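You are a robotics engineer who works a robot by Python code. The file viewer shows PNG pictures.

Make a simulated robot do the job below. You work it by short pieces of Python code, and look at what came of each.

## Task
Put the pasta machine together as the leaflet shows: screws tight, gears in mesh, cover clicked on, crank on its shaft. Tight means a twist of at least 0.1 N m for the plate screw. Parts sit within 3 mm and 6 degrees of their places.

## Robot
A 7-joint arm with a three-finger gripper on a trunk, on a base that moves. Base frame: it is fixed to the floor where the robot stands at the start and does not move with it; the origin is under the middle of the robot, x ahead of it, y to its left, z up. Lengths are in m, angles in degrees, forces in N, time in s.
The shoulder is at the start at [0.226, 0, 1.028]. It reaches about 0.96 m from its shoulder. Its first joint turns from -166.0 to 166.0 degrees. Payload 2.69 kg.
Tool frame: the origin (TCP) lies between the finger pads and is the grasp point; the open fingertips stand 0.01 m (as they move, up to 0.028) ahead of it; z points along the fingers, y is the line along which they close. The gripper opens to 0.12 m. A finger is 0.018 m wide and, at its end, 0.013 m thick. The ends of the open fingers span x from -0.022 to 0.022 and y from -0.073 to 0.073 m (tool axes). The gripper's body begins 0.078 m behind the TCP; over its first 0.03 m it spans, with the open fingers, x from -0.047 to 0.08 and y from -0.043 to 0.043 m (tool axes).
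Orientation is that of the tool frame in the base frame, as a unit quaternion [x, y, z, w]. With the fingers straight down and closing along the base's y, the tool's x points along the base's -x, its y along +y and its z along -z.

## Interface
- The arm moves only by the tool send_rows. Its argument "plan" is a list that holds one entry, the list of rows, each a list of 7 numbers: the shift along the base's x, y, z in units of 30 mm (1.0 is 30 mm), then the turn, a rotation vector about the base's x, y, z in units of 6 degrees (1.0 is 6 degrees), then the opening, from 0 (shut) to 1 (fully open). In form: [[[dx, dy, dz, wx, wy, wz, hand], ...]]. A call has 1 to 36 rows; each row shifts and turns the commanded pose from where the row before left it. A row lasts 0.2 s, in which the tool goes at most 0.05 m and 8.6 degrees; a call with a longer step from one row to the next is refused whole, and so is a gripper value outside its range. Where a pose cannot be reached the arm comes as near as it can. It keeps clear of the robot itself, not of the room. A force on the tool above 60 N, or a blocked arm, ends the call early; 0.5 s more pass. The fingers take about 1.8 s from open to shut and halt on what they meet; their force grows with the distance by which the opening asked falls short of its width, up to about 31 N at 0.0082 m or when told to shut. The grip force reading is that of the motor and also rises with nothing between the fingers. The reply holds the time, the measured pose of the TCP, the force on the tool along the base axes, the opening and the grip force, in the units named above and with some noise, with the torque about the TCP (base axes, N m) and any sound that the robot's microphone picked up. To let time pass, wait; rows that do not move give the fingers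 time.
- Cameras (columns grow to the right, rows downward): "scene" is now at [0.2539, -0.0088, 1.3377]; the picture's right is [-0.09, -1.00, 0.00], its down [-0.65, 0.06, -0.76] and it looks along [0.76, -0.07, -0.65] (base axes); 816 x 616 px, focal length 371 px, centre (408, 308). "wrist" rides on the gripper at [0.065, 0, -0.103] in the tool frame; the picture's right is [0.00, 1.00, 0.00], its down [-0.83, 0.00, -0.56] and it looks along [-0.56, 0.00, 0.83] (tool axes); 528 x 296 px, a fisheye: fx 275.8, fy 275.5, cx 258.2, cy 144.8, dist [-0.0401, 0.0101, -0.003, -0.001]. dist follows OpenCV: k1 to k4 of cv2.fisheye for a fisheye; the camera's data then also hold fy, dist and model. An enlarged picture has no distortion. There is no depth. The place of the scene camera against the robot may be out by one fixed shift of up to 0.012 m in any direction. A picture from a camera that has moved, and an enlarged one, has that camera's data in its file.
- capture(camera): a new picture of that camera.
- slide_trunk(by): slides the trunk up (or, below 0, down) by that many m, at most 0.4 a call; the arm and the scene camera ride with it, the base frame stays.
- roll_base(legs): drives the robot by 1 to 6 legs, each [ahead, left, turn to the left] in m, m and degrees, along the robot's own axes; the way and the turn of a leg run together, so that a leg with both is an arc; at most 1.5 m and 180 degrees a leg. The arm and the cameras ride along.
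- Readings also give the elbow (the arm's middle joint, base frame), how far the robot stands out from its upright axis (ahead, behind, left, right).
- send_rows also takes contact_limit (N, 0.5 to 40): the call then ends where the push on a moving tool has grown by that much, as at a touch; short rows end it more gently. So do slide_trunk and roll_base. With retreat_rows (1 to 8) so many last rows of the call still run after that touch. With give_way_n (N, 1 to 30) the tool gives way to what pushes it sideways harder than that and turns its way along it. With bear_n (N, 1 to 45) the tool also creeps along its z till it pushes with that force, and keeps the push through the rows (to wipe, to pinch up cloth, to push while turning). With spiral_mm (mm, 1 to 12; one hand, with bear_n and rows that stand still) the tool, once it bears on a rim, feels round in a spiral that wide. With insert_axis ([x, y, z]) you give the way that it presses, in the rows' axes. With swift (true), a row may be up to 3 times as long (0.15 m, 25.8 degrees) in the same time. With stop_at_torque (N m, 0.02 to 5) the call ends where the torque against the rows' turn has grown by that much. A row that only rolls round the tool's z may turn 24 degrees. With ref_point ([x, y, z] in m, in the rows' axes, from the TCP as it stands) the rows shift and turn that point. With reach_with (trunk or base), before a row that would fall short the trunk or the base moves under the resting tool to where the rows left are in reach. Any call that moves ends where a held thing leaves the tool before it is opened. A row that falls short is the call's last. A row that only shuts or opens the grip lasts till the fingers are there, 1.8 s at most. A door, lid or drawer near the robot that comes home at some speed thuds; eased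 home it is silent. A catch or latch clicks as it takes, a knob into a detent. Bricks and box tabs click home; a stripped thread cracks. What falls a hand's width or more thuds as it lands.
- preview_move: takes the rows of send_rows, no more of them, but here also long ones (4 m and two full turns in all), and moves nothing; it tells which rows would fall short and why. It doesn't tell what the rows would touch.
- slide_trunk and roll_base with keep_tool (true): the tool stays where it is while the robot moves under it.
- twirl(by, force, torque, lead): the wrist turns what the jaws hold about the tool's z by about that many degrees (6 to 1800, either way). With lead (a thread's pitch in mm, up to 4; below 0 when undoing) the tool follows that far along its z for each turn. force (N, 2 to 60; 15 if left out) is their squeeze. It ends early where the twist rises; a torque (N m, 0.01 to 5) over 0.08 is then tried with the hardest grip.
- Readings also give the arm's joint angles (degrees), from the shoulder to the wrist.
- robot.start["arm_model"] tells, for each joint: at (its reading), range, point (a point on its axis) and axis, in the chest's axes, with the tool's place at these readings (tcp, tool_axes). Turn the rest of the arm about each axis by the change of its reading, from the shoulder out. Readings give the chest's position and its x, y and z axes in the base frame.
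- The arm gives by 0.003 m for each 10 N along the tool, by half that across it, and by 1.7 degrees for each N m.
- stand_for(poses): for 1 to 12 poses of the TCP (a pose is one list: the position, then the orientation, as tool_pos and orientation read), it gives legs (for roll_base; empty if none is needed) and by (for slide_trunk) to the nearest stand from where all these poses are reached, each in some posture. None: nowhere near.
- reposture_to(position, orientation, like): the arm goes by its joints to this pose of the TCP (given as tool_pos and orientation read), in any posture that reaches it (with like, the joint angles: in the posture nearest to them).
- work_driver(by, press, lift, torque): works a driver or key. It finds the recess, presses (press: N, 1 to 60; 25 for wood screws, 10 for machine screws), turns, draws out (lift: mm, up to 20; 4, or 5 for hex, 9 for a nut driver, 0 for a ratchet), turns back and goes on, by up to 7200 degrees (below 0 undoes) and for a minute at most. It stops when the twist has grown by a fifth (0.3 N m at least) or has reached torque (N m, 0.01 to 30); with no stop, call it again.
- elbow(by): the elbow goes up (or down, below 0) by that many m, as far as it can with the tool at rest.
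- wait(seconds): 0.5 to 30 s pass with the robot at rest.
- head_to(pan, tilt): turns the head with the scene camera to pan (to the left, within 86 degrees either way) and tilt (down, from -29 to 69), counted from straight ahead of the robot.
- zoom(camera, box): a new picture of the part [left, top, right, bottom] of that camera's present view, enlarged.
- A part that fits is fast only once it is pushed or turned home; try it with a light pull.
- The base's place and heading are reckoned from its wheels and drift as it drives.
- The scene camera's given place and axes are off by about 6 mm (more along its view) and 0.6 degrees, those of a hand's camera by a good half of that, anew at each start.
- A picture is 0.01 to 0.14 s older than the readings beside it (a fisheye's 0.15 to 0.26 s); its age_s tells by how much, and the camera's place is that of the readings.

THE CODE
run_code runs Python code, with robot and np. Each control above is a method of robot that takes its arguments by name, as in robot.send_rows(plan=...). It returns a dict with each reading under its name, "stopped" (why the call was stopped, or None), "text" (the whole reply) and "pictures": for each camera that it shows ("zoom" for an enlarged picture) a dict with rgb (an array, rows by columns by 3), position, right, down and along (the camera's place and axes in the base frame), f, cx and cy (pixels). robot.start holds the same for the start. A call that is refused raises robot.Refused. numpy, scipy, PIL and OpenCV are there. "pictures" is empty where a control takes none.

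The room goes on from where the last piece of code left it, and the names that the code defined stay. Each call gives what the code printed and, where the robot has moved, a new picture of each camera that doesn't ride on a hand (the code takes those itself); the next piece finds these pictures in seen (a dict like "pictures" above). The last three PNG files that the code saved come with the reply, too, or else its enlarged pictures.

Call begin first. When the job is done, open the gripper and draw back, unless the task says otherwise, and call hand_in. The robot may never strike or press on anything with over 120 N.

Request:
begin()

```text
The code runs in /workdir/runs/start0.
time_s: 0.0
tool_pos: [0.5062, 0.3282, 1.0518]
orientation: [0.0, 1.0, 0.001, 0.0]
force: [-0.4, 0.4, -0.2]
torque: [0.0, -0.01, -0.02]
grip_width: 0.1199
finger_force: 0.1
joint angles: [-105.1, 108.2, 64.5, 103.2, -114.9, -109.1, -6.6]
elbow: [0.1687, 0.3307, 1.1563]
trunk travel left (down, up): [-0.605, 0.008]
robot x, y, heading: [0.0031, -0.002, -0.2]
stands out: [0.553, 0.306, 0.411, 0.306]
chest position: [0.1267, 0.0007, 1.0286]
chest axes: [[1.0, 0.0, 0.0], [0.0, 1.0, 0.0], [0.0, 0.0, 1.0]]
head pan, tilt: [-5.1, 40.4]
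at 0 s; pictures: scene
```

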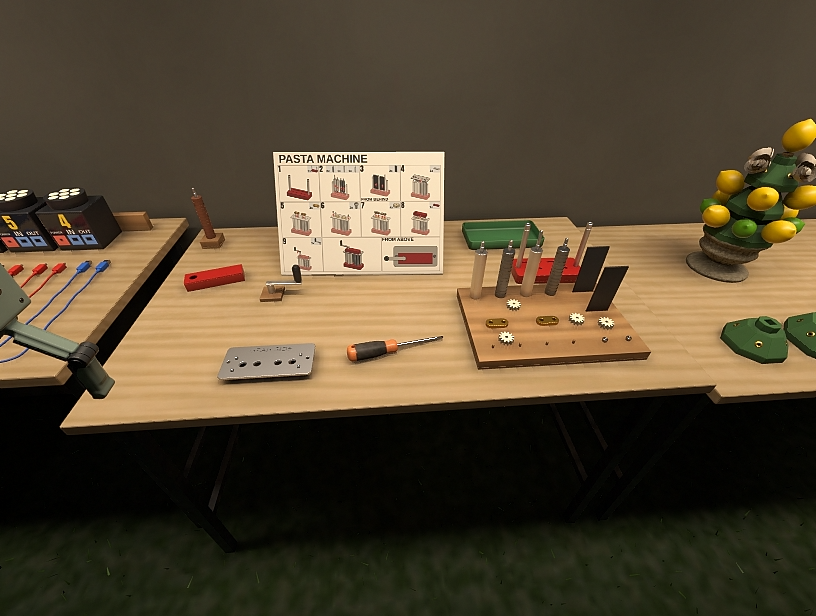

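```python
from PIL import Image
import json
print(robot.start.keys())
print(robot.start['arm_model'])
def save(p,name,scale=1):
    im=Image.fromarray(np.asarray(p['rgb']).astype('uint8'))
    if scale!=1: im=im.resize((int(im.width*scale),int(im.height*scale)),Image.LANCZOS)
    im.save(name)
r=robot.zoom(camera='scene',box=[268,145,452,283]); save(r['pictures']['zoom'],'a.png'); print(r['text'])
print({k:(v if k!='rgb' else v.shape) for k,v in r['pictures']['zoom'].items()})
r=robot.zoom(camera='scene',box=[450,210,660,375]); save(r['pictures']['zoom'],'b.png')
r=robot.zoom(camera='scene',box=[170,180,460,400]); save(r['pictures']['zoom'],'c.png')
```

```text
dict_keys(['stopped', 'text', 'time_s', 'tool_pos', 'orientation', 'force', 'torque', 'grip_width', 'finger_force', 'joint angles', 'elbow', 'trunk travel left (down, up)', 'robot x, y, heading', 'stands out', 'chest position', 'chest axes', 'head pan, tilt', 'pictures', 'arm_model'])
{'at': [-105.09, 108.17, 64.48, 103.25, -114.87, -109.07, -6.61], 'range': [[-164.0, 164.0], [-66.0, 124.0], [-147.0, 147.0], [2.0, 147.0], [-164.0, 164.0], [-115.0, 115.0], [-172.0, 172.0]], 'point': [[0.1, 0.0, 0.1], [0.1, 0.0, 0.0], [0.0733, 0.0991, 0.0337], [0.043, 0.334, 0.1267], [0.1499, 0.3539, 0.1784], [0.3798, 0.3275, 0.2585], [0.3798, 0.3275, 0.1885]], 'axis': [[0.0, 0.0, -1.0], [0.9655, 0.2603, 0.0], [-0.2473, 0.9174, 0.3119], [0.3427, 0.3839, -0.8574], [0.9389, -0.1079, 0.327], [-0.1142, -0.9935, 0.0001], [0.0002, -0.0001, -1.0]], 'slides': [False, False, False, False, False, False, False], 'tcp': [0.3798, 0.3275, 0.0231], 'tool_axes': [[-1.0, -0.001, -0.0002], [-0.001, 1.0, -0.0001], [0.0002, -0.0001, -1.0]]}
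4.43 times; it has an f, cx and cy of its own
{'position': array([ 0.2539, -0.0088,  1.3377]), 'right': array([-0.0896, -0.996 ,  0.    ]), 'down': array([-0.645,  0.058, -0.762]), 'along': array([ 0.7589, -0.0682, -0.6476]), 'f': 1646.0, 'cx': 620.9, 'cy': 724.9, 'age_s': 0.047, 'rgb': (616, 816, 3)}
at 0 s; pictures: a.png, b.png, c.png
```

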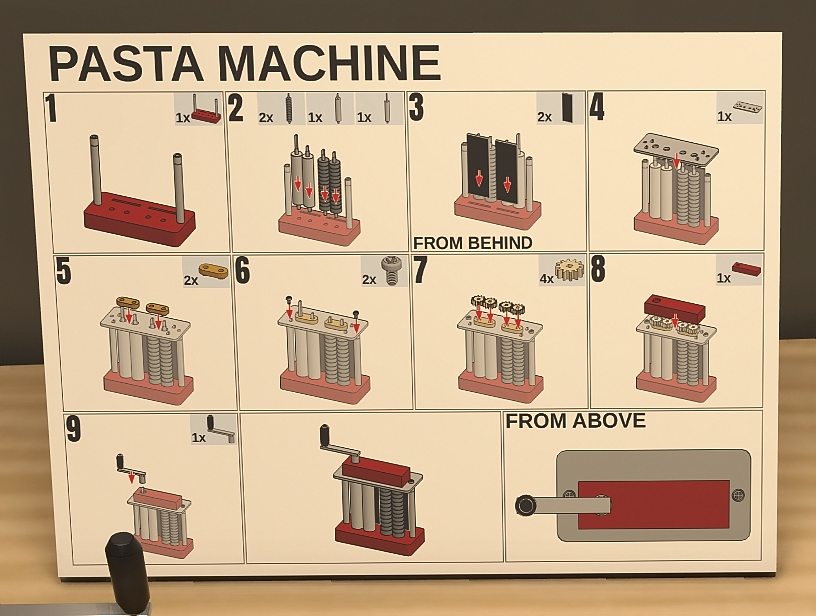

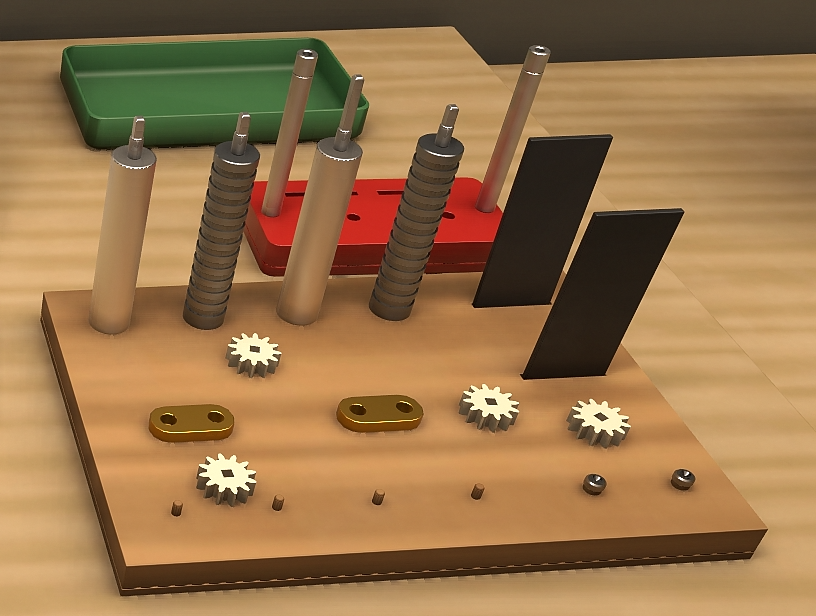

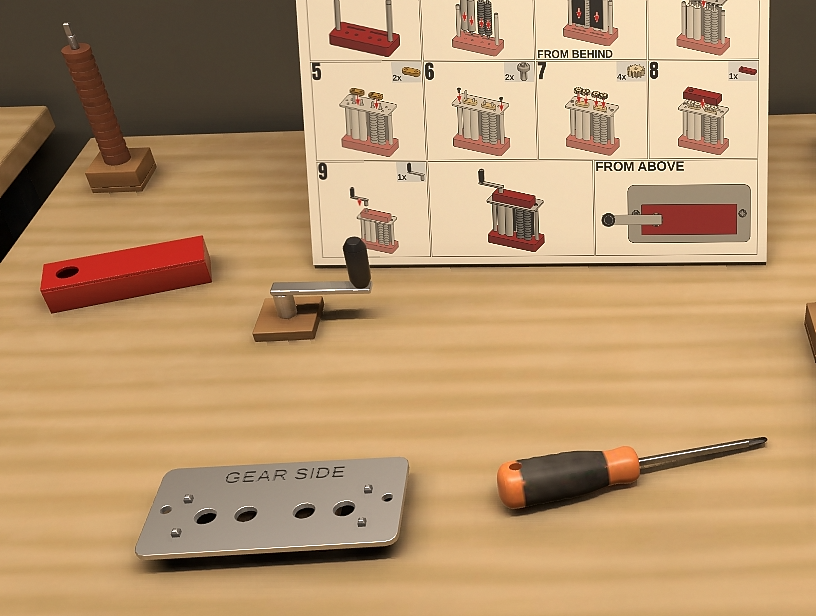

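```python
r=robot.zoom(camera='scene',box=[275,163,363,230]); save(r['pictures']['zoom'],'a.png',1.5); print(r['text'])
r=robot.zoom(camera='scene',box=[357,163,445,230]); save(r['pictures']['zoom'],'b.png',1.5)
r=robot.zoom(camera='scene',box=[280,200,445,278]); save(r['pictures']['zoom'],'c.png',1.5)
```

```text
9.19 times; it has an f, cx and cy of its own
at 0 s; pictures: a.png, b.png, c.png
```

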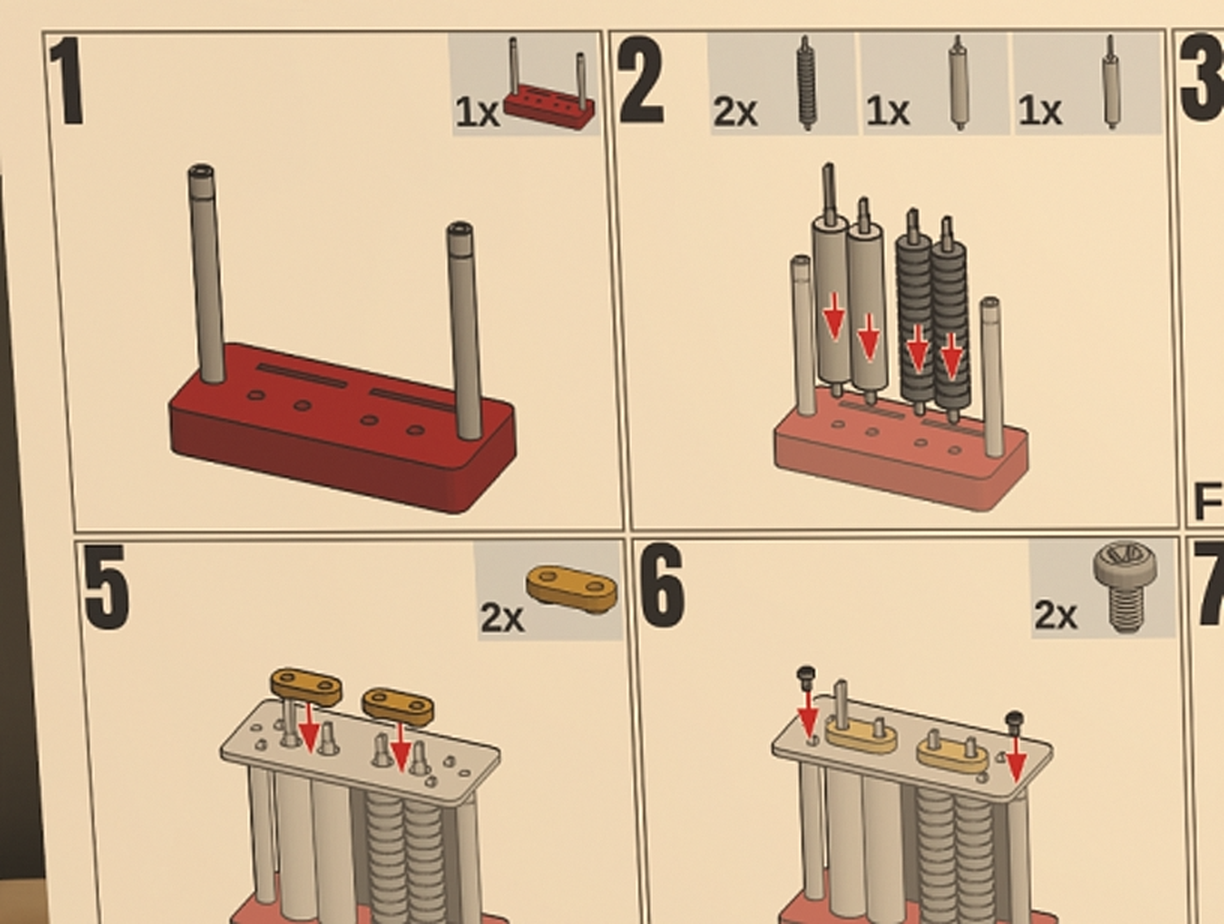

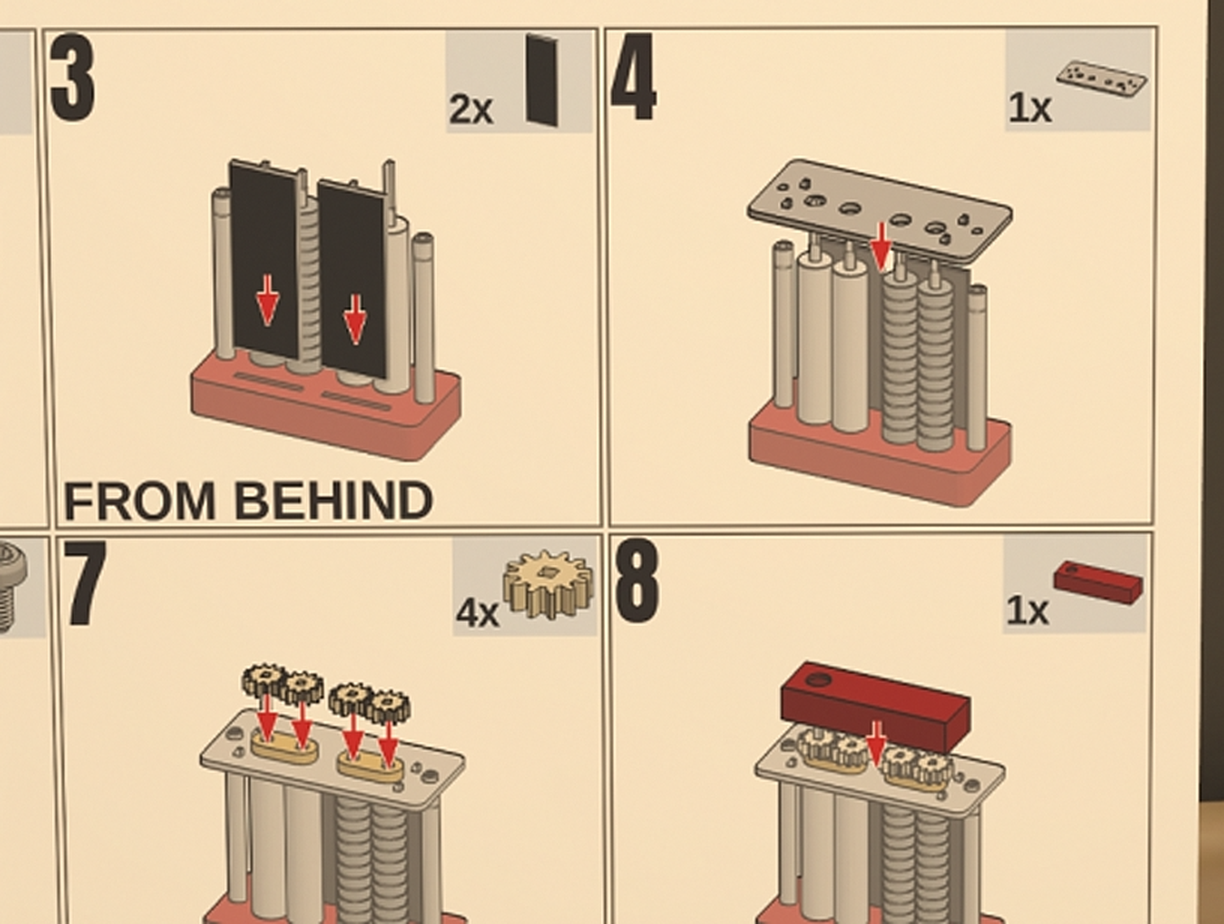

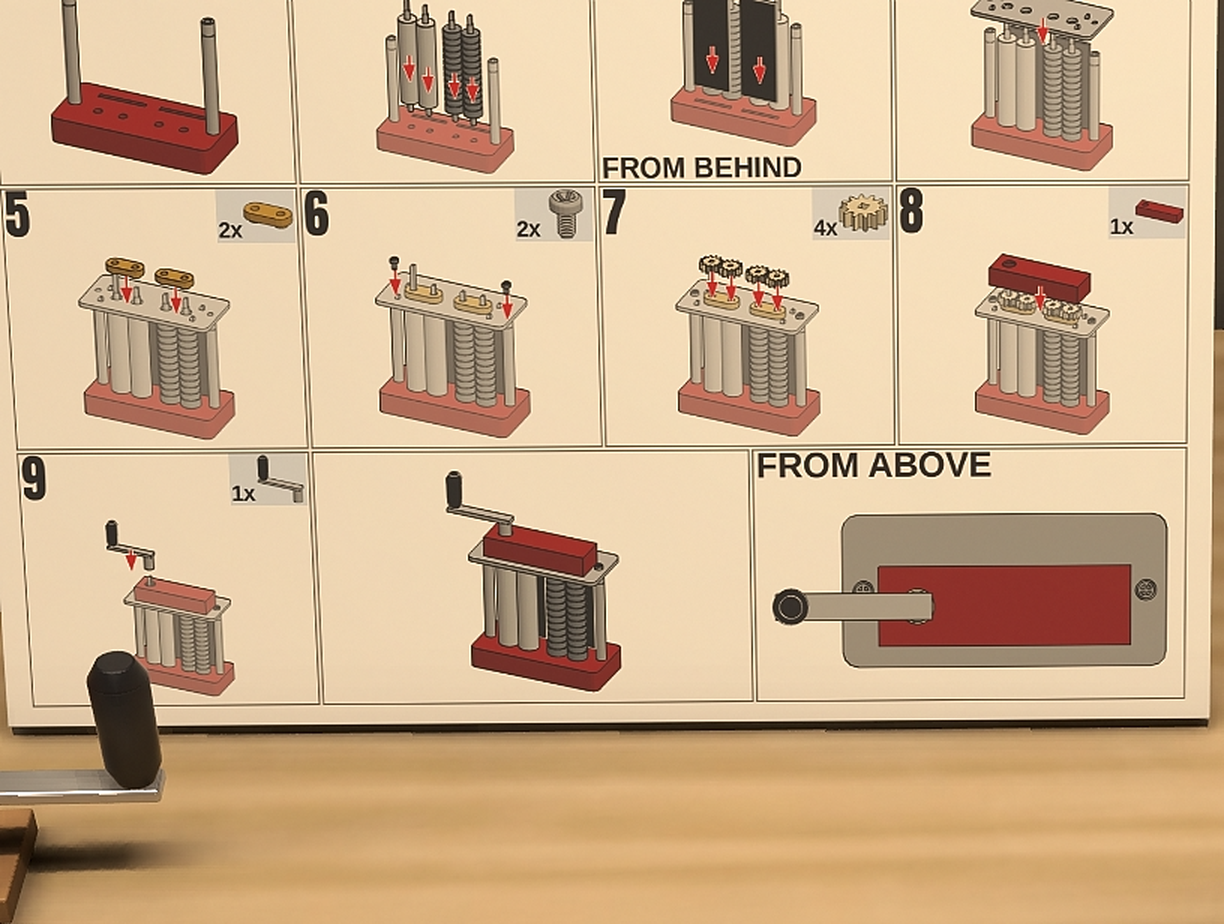

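```python
import time, cv2
from scipy.spatial.transform import Rotation as Rot
np.set_printoptions(precision=4,suppress=True,linewidth=150)
r=robot.capture(camera='wrist'); p=r['pictures']['wrist']; save(p,'a.png',2)
print(r['text'])
print({k:(v if k!='rgb' else v.shape) for k,v in p.items()})
print(r.keys())
def ray(p,u,v):
    if 'dist' in p and p.get('dist') is not None:
        K=np.array([[p['f'],0,p['cx']],[0,p.get('fy',p['f']),p['cy']],[0,0,1.]])
        xy=cv2.fisheye.undistortPoints(np.array([[[u,v]]],float),K,np.array(p['dist'],float))[0,0]
    else: xy=((u-p['cx'])/p['f'],(v-p['cy'])/p.get('fy',p['f']))
    d=np.array(p['right'])*xy[0]+np.array(p['down'])*xy[1]+np.array(p['along'])
    return np.array(p['position']),d/np.linalg.norm(d)
def onz(p,u,v,z):
    o,d=ray(p,u,v); return o+d*(z-o[2])/d[2]
def tri(obs):
    A=np.zeros((3,3));b=np.zeros(3);rs=[ray(*o) for o in obs]
    for o,d in rs:
        M=np.eye(3)-np.outer(d,d);A+=M;b+=M@o
    x=np.linalg.solve(A,b)
    return x,[round(1000*np.linalg.norm(np.cross(x-o,d)),2) for o,d in rs]
S0=robot.start['pictures']['scene']
for z in (0.70,0.75,0.8):
    print(z,[onz(S0,u,v,z) for u,v in [(62,428),(715,386),(545,272),(265,362)]])
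```

```text
taken
{'position': array([0.4412, 0.3268, 1.1545]), 'right': array([-0.0055,  1.    ,  0.0004]), 'down': array([0.8305, 0.0043, 0.557 ]), 'along': array([ 0.557 ,  0.0035, -0.8305]), 'f': 275.8, 'cx': 258.2, 'cy': 144.8, 'fy': 275.5, 'dist': array([-0.0401,  0.0101, -0.003 , -0.001 ]), 'model': 'fisheye', 'age_s': 0.175, 'rgb': (296, 528, 3)}
dict_keys(['stopped', 'text', 'taken', 'pictures'])
0.7 [array([0.7061, 0.6182, 0.7   ]), array([ 0.6875, -0.7034,  0.7   ]), array([ 1.1302, -0.4995,  0.7   ]), array([0.8421, 0.2636, 0.7   ])]
0.75 [array([0.6706, 0.569 , 0.75  ]), array([ 0.6535, -0.6489,  0.75  ]), array([ 1.0615, -0.461 ,  0.75  ]), array([0.796 , 0.2422, 0.75  ])]
0.8 [array([0.6352, 0.5199, 0.8   ]), array([ 0.6195, -0.5945,  0.8   ]), array([ 0.9928, -0.4225,  0.8   ]), array([0.7499, 0.2209, 0.8   ])]
at 0 s; pictures: a.png
```

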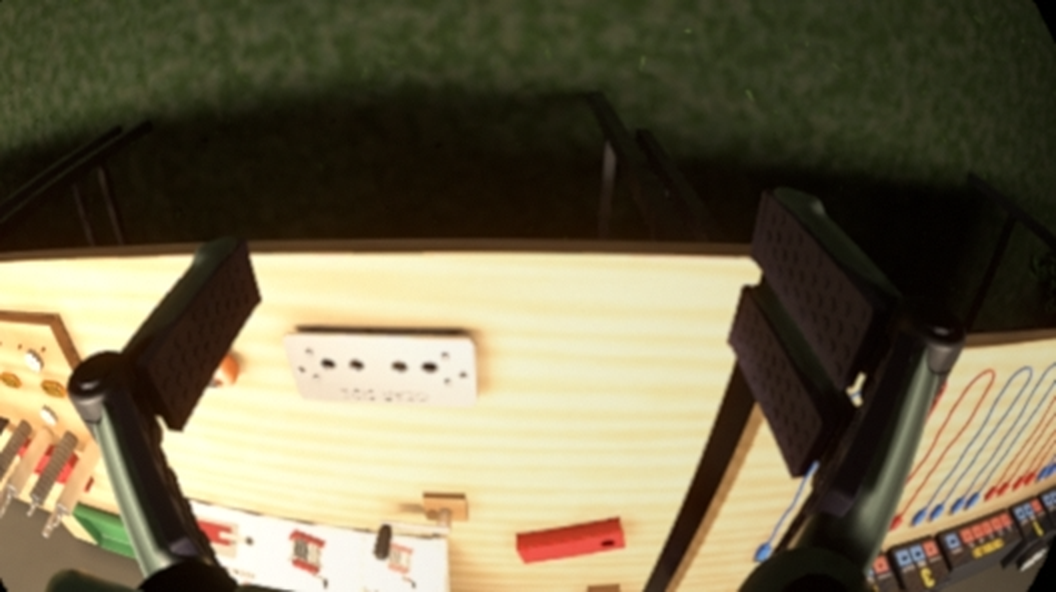

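```python
W0=p
print('table corner',tri([(S0,62,428),(W0,755/2,257/2)]))
print('plate hole',tri([(S0,243.2,363.7),(W0,430/2,367/2)]))
print('plate hole',tri([(S0,292.2,361),(W0,328/2,364/2)]))
print('cover hole',tri([(S0,193.5,276.8),(W0,608/2,543/2)]))
r=robot.zoom(camera='wrist',box=[130,140,260,220]); p=r['pictures']['zoom']; save(p,'a.png',2); print(r['text'],{k:(v if k!='rgb' else v.shape) for k,v in p.items()})
r=robot.zoom(camera='scene',box=[205,325,325,400]); p=r['pictures']['zoom']; save(p,'b.png',1.5)
```

```text
table corner (array([0.6394, 0.518 , 0.8025]), [np.float64(5.15), np.float64(5.15)])
plate hole (array([0.7441, 0.2567, 0.8118]), [np.float64(4.27), np.float64(4.27)])
plate hole (array([0.7431, 0.1664, 0.8123]), [np.float64(4.84), np.float64(4.84)])
cover hole (array([1.024 , 0.4386, 0.8226]), [np.float64(3.9), np.float64(3.9)])
3.61 times; it has an f, cx and cy of its own {'position': array([0.4412, 0.3268, 1.1545]), 'right': array([-0.0055,  1.    ,  0.0004]), 'down': array([0.8305, 0.0043, 0.557 ]), 'along': array([ 0.557 ,  0.0035, -0.8305]), 'f': 996.6, 'cx': 521.0, 'cy': 120.3, 'age_s': 0.175, 'rgb': (528, 528, 3)}
at 0 s; pictures: a.png, b.png
```

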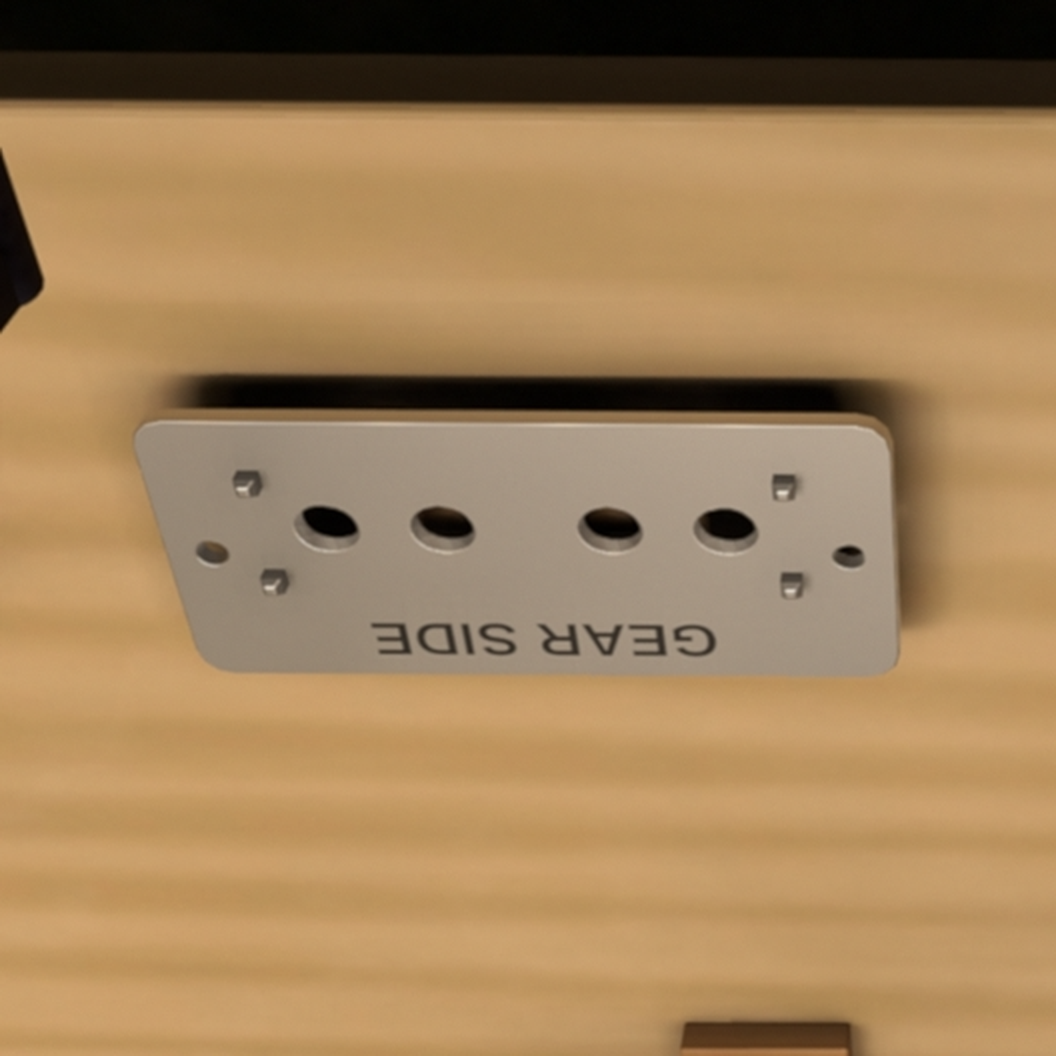

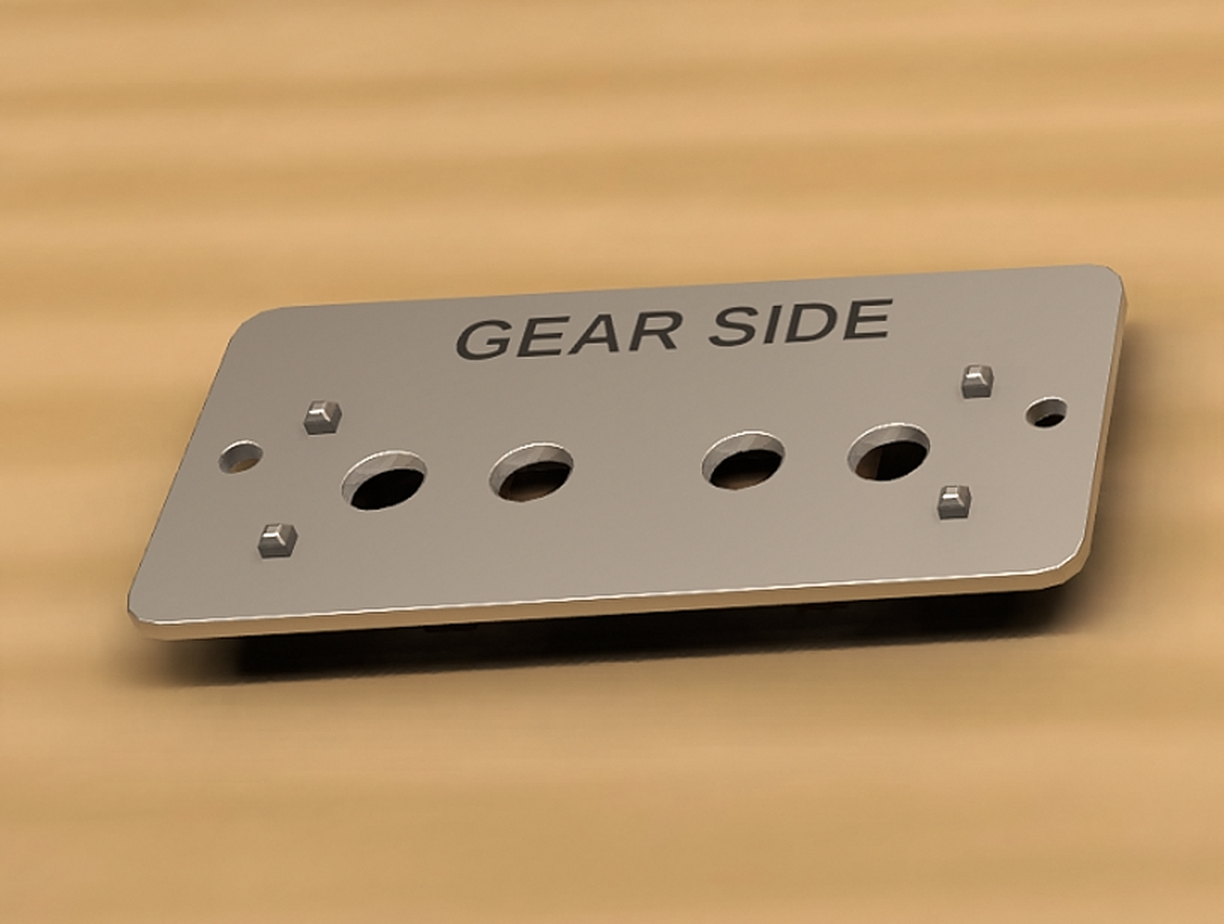

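```python
ST={}
def upd(r,show=False):
    if 'tool_pos' in r:
        ST.update({k:v for k,v in r.items() if k not in('pictures',)})
    if show: print(r['text'])
    return r
upd(robot.start)
HAND=[1.0]
def P(): return np.array(ST['tool_pos'],float)
def RR(): return Rot.from_quat(ST['orientation'])
RD=Rot.from_quat([0,1,0,0])
def down(yaw=0): return Rot.from_euler('z',yaw,degrees=True)*RD
def brief(tag=''):
    e=(RR()*RD.inv()).as_euler('xyz',degrees=True)
    print(tag,'t',ST['time_s'],'pos',P(),'rpy',e.round(2),'F',ST['force'],'T',ST['torque'],'w',ST['grip_width'],ST['finger_force'],'J',ST['joint angles'],'stop',ST.get('stopped'))
def mkrows(dp,rv,hand,step=0.03,rstep=6,n=None):
    dp=np.array(dp,float);rv=np.array(rv,float)
    if n is None: n=max(1,int(np.ceil(max(np.linalg.norm(dp)/step,np.linalg.norm(rv)/rstep)-1e-9)))
    return [list(map(float,np.r_[dp/n/0.03,rv/n/6,hand])) for i in range(n)]
def send(rows,**kw):
    r=None
    for i in range(0,len(rows),36):
        r=upd(robot.send_rows(plan=[rows[i:i+36]],**kw))
        if r.get('stopped'): print('STOPPED:',r['stopped']); break
    return r
def rowsto(pos=None,R=None,hand=None,step=0.03,rstep=6):
    if hand is None: hand=HAND[0]
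    dp=np.zeros(3) if pos is None else np.array(pos)-P()
    rv=np.zeros(3) if R is None else (R*RR().inv()).as_rotvec(degrees=True)
    return mkrows(dp,rv,hand,step,rstep)
def prev(pos=None,R=None):
    r=robot.preview_move(plan=[rowsto(pos,R,step=0.05,rstep=8)[:36]]); print(r['text']); return r
for q in (down(0),down(90),down(-90)):
    print(robot.stand_for(poses=[[1.0,-0.42,0.95,*q.as_quat()],[1.0,-0.42,1.15,*q.as_quat()],[0.75,-0.3,0.82,*q.as_quat()],[0.75,-0.53,0.82,*q.as_quat()],[0.74,0.2,0.82,*q.as_quat()]])['text'])
AM=robot.start['arm_model']
def fk(q):
    # chest frame; returns tcp, Rot, joint points
    T=np.eye(4);pts=[]
    for a,pt,ax,qq in zip(AM['at'],AM['point'],AM['axis'],q):
        pt=np.array(pt);ax=np.array(ax)/np.linalg.norm(ax)
        pts.append((T@np.r_[pt,1])[:3])
        Rm=Rot.from_rotvec(ax*np.radians(qq-a)).as_matrix()
        M=np.eye(4);M[:3,:3]=Rm;M[:3,3]=pt-Rm@pt
        T=T@M
    R0=np.array(AM['tool_axes']).T
    return (T@np.r_[AM['tcp'],1])[:3],Rot.from_matrix(T[:3,:3]@R0),np.array(pts)
print(fk([0]*7))
```

```text
legs: [[0.225, -0.3, 0.0]]
by: 0.0
legs: [[0.225, -0.3, 0.0]]
by: 0.0
legs: [[0.225, -0.3, 0.0]]
by: 0.0
(array([ 0.1   ,  0.    , -0.9554]), Rotation.from_matrix(array([[-1.    , -0.0001, -0.    ],
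                            [-0.0001,  1.    ,  0.0001],
                            [ 0.    ,  0.0001, -1.    ]])), array([[ 0.1   ,  0.    ,  0.1   ],
       [ 0.1   ,  0.    ,  0.    ],
       [ 0.1   , -0.    , -0.108 ],
       [ 0.1353, -0.0001, -0.36  ],
       [ 0.1001, -0.    , -0.4751],
       [ 0.1001, -0.    , -0.72  ],
       [ 0.1001,  0.    , -0.79  ]]))
at 0 s; pictures: scene
```

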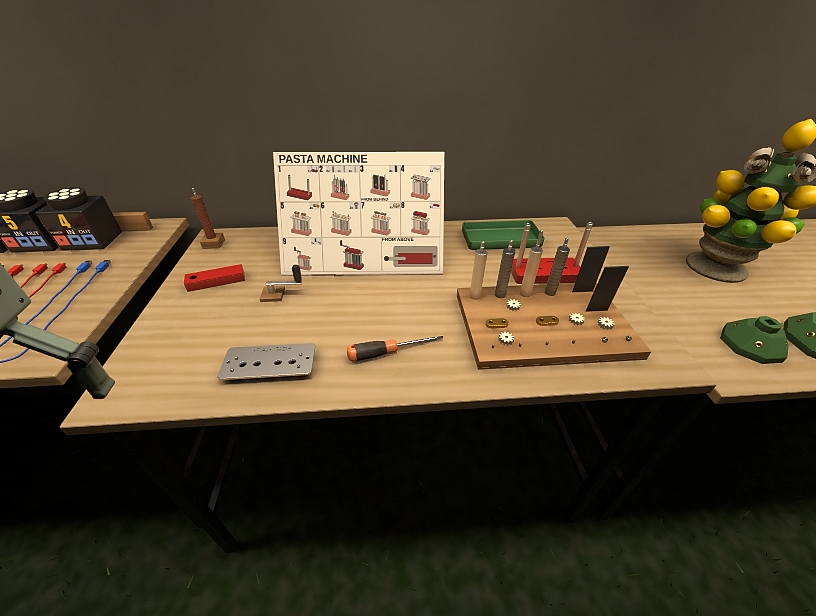

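```python
r=upd(robot.roll_base(legs=[[0.0,-0.28,0.0],[0.235,0,0]]),True)
r=upd(robot.head_to(pan=-10,tilt=48),True)
```

```text
time_s: 4.4
tool_pos: [0.7406, 0.0484, 1.0526]
orientation: [-0.004, 1.0, 0.0, 0.0]
force: [-0.3, 0.5, 0.4]
torque: [0.01, 0.03, 0.0]
grip_width: 0.1199
finger_force: 0.0
joint angles: [-105.1, 108.2, 64.5, 103.2, -114.9, -109.1, -6.6]
elbow: [0.4025, 0.0519, 1.1551]
trunk travel left (down, up): [-0.605, 0.008]
robot x, y, heading: [0.235, -0.2831, 0.3]
stands out: [0.553, 0.306, 0.411, 0.306]
chest position: [0.3616, -0.2817, 1.0284]
chest axes: [[1.0, 0.0052, -0.0003], [-0.0052, 1.0, 0.0], [0.0003, 0.0, 1.0]]
head pan, tilt: [-5.1, 40.4]
time_s: 5.5
tool_pos: [0.7411, 0.0485, 1.0527]
orientation: [-0.004, 1.0, 0.0, 0.0]
force: [-0.5, 0.0, 0.1]
torque: [0.0, -0.01, 0.01]
grip_width: 0.1199
finger_force: 0.2
joint angles: [-105.1, 108.2, 64.5, 103.2, -114.9, -109.1, -6.6]
elbow: [0.4065, 0.0537, 1.1542]
trunk travel left (down, up): [-0.605, 0.008]
robot x, y, heading: [0.2384, -0.2815, 0.2]
stands out: [0.553, 0.306, 0.411, 0.306]
chest position: [0.3621, -0.2817, 1.0284]
chest axes: [[1.0, 0.0053, 0.0], [-0.0053, 1.0, 0.0], [0.0, 0.0, 1.0]]
head pan, tilt: [-10.0, 48.0]
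at 6 s; pictures: scene
```

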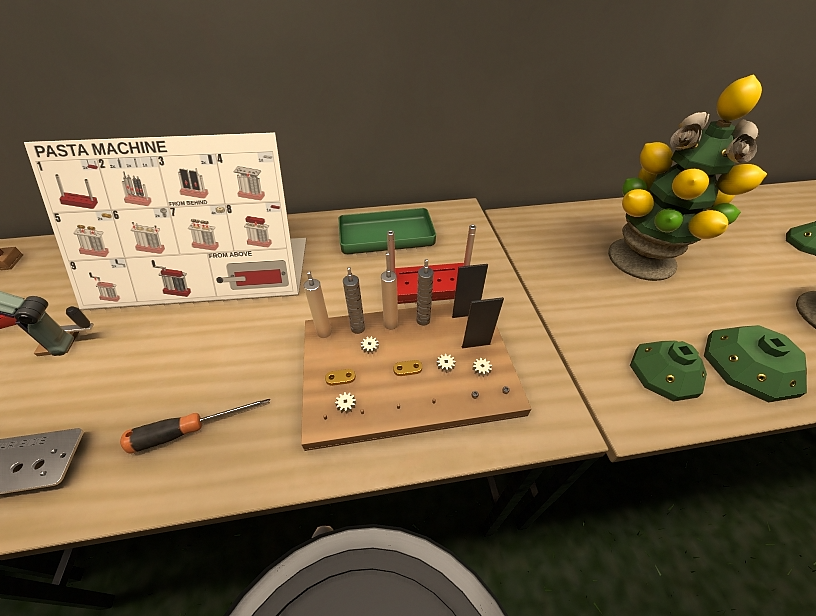

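```python
S1=seen['scene']
def Z(cam,box,name=None,scale=1.5):
    r=robot.zoom(camera=cam,box=[float(b) for b in box]); p=r['pictures']['zoom']
    if name: save(p,name,scale)
    return p
Za=Z('scene',[300,215,510,370],'a.png')
Zb=Z('scene',[300,320,535,450],'b.png')
Zc=Z('scene',[25,130,305,310],'c.png')
```

```text
at 6 s; pictures: a.png, b.png, c.png
```

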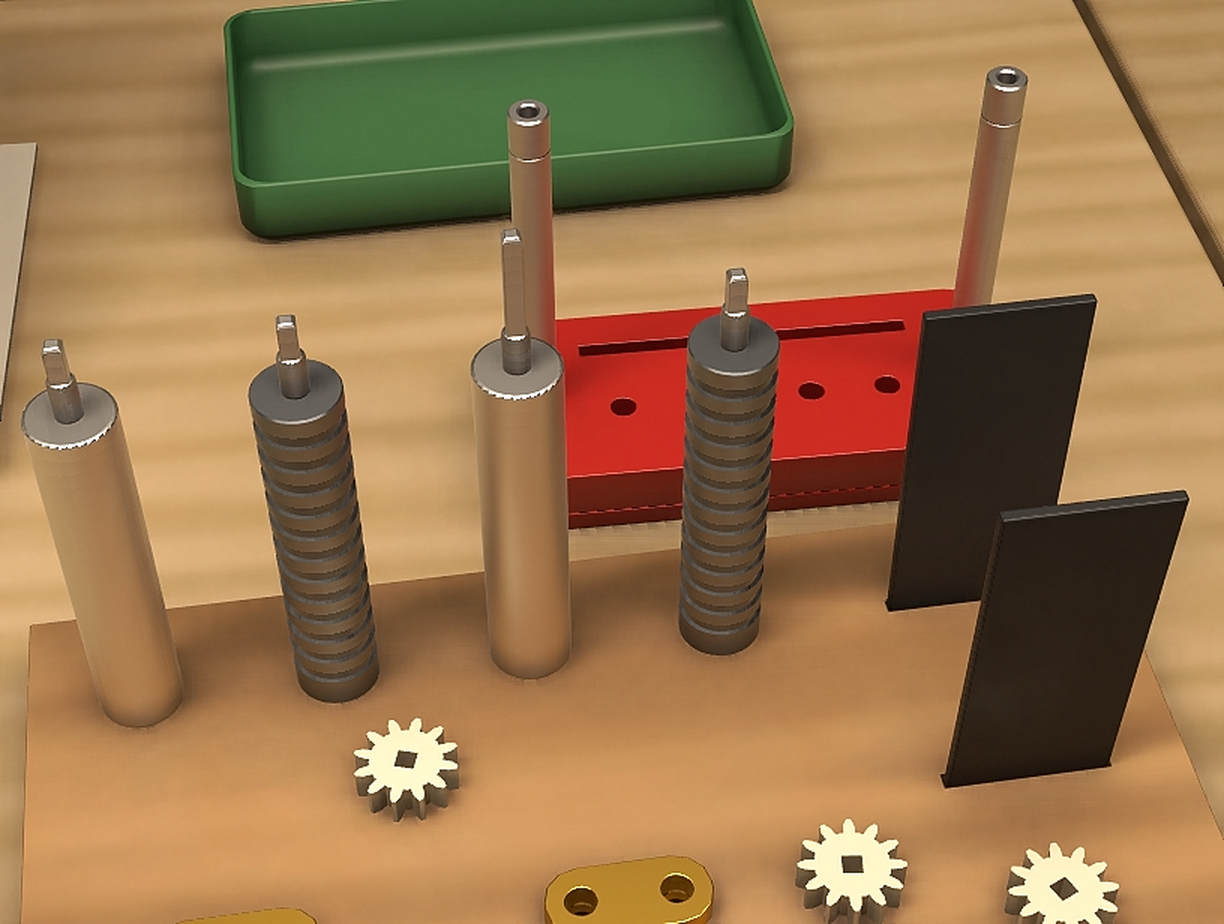

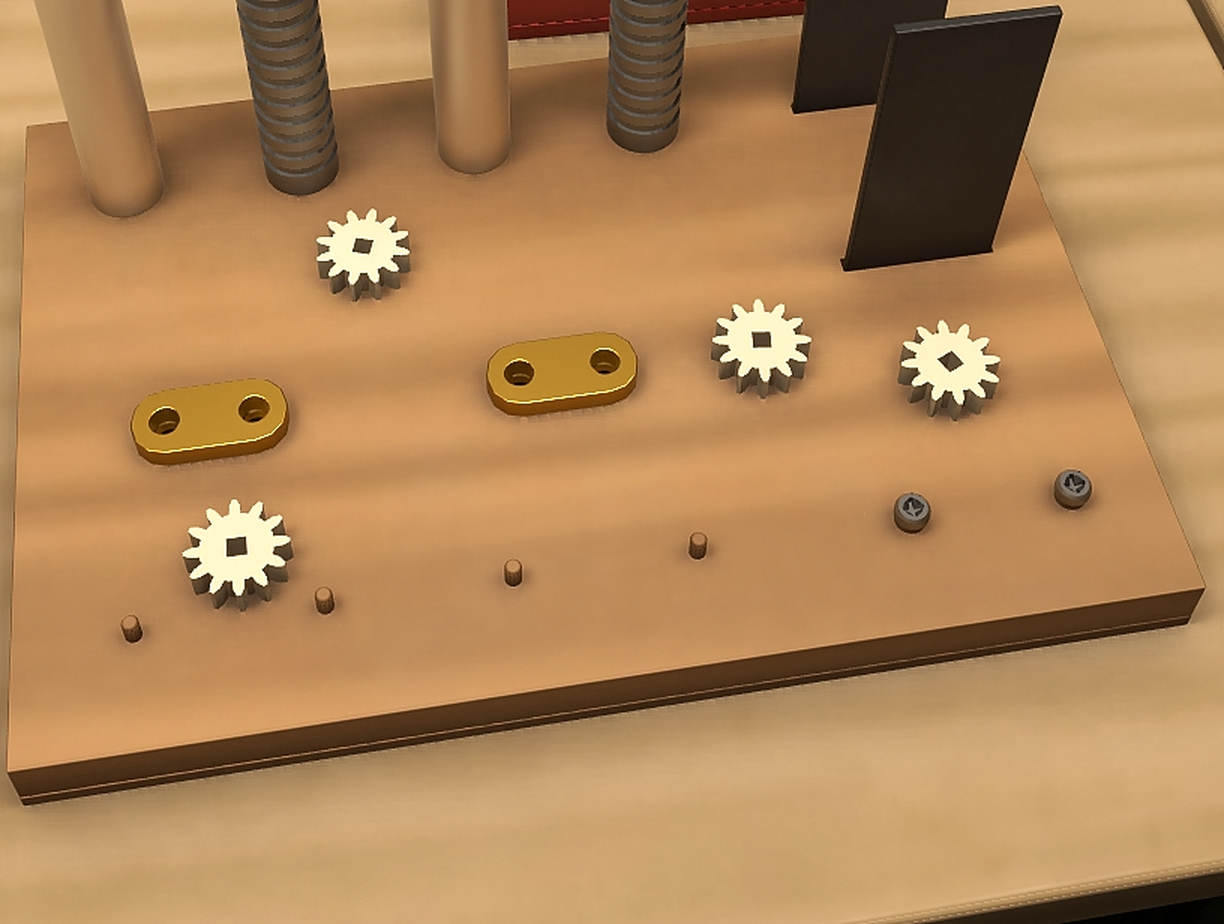

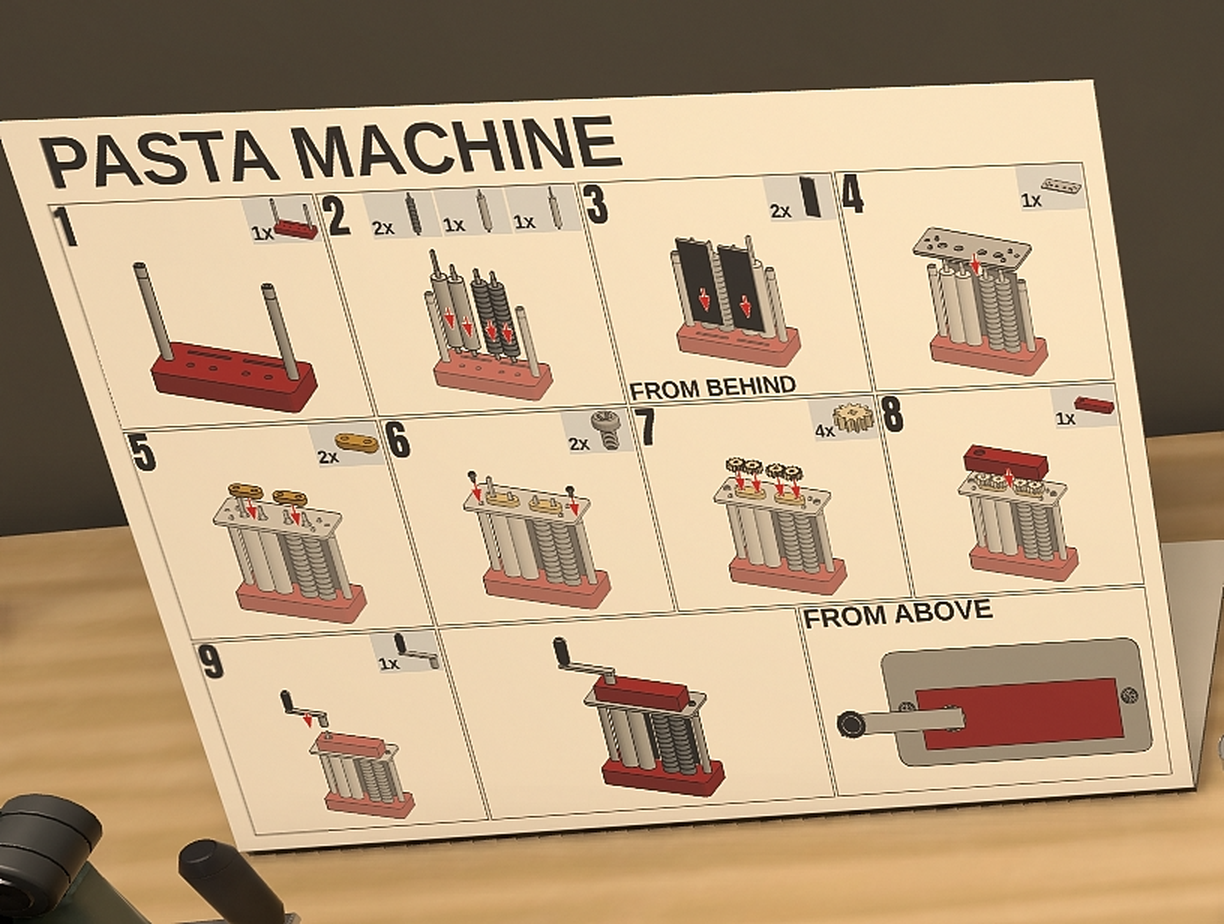

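```python
def go(pos=None,R=None,hand=None,step=0.03,rstep=6,fine=False,**kw):
    if hand is not None: HAND[0]=hand
    r=send(rowsto(pos,R,None,step,rstep),**kw)
    return r
def grip(h,n=1):
    HAND[0]=h
    return send([[0,0,0,0,0,0,float(h)]]*n)
prev([0.80,-0.25,1.10],down(0))
go([0.80,-0.2,1.10],down(0)); brief()
p=robot.capture(camera='wrist')['pictures']['wrist']; save(p,'a.png',2)
grip(0); brief()
p=robot.capture(camera='wrist')['pictures']['wrist']; save(p,'b.png',2)
Zf=Z('wrist',[190,60,330,200],'c.png',2)
```

```text
every row is in reach
 t 7.8 pos [ 0.7977 -0.201   1.0966] rpy [-0.11  0.11 -0.  ] F [-0.1, 0.2, 0.1] T [0.03, -0.01, -0.01] w 0.1199 0.1 J [-78.1, 113.9, 55.1, 112.2, -127.5, -109.3, -48.0] stop None
 t 9.5 pos [ 0.7976 -0.2011  1.0982] rpy [-0.23  0.11 -0.  ] F [-0.2, 0.2, 0.2] T [0.0, 0.0, -0.01] w 0.0001 12.1 J [-78.1, 113.8, 55.1, 112.1, -127.5, -109.4, -47.9] stop None
at 10 s; pictures: scene, a.png, b.png, c.png
```

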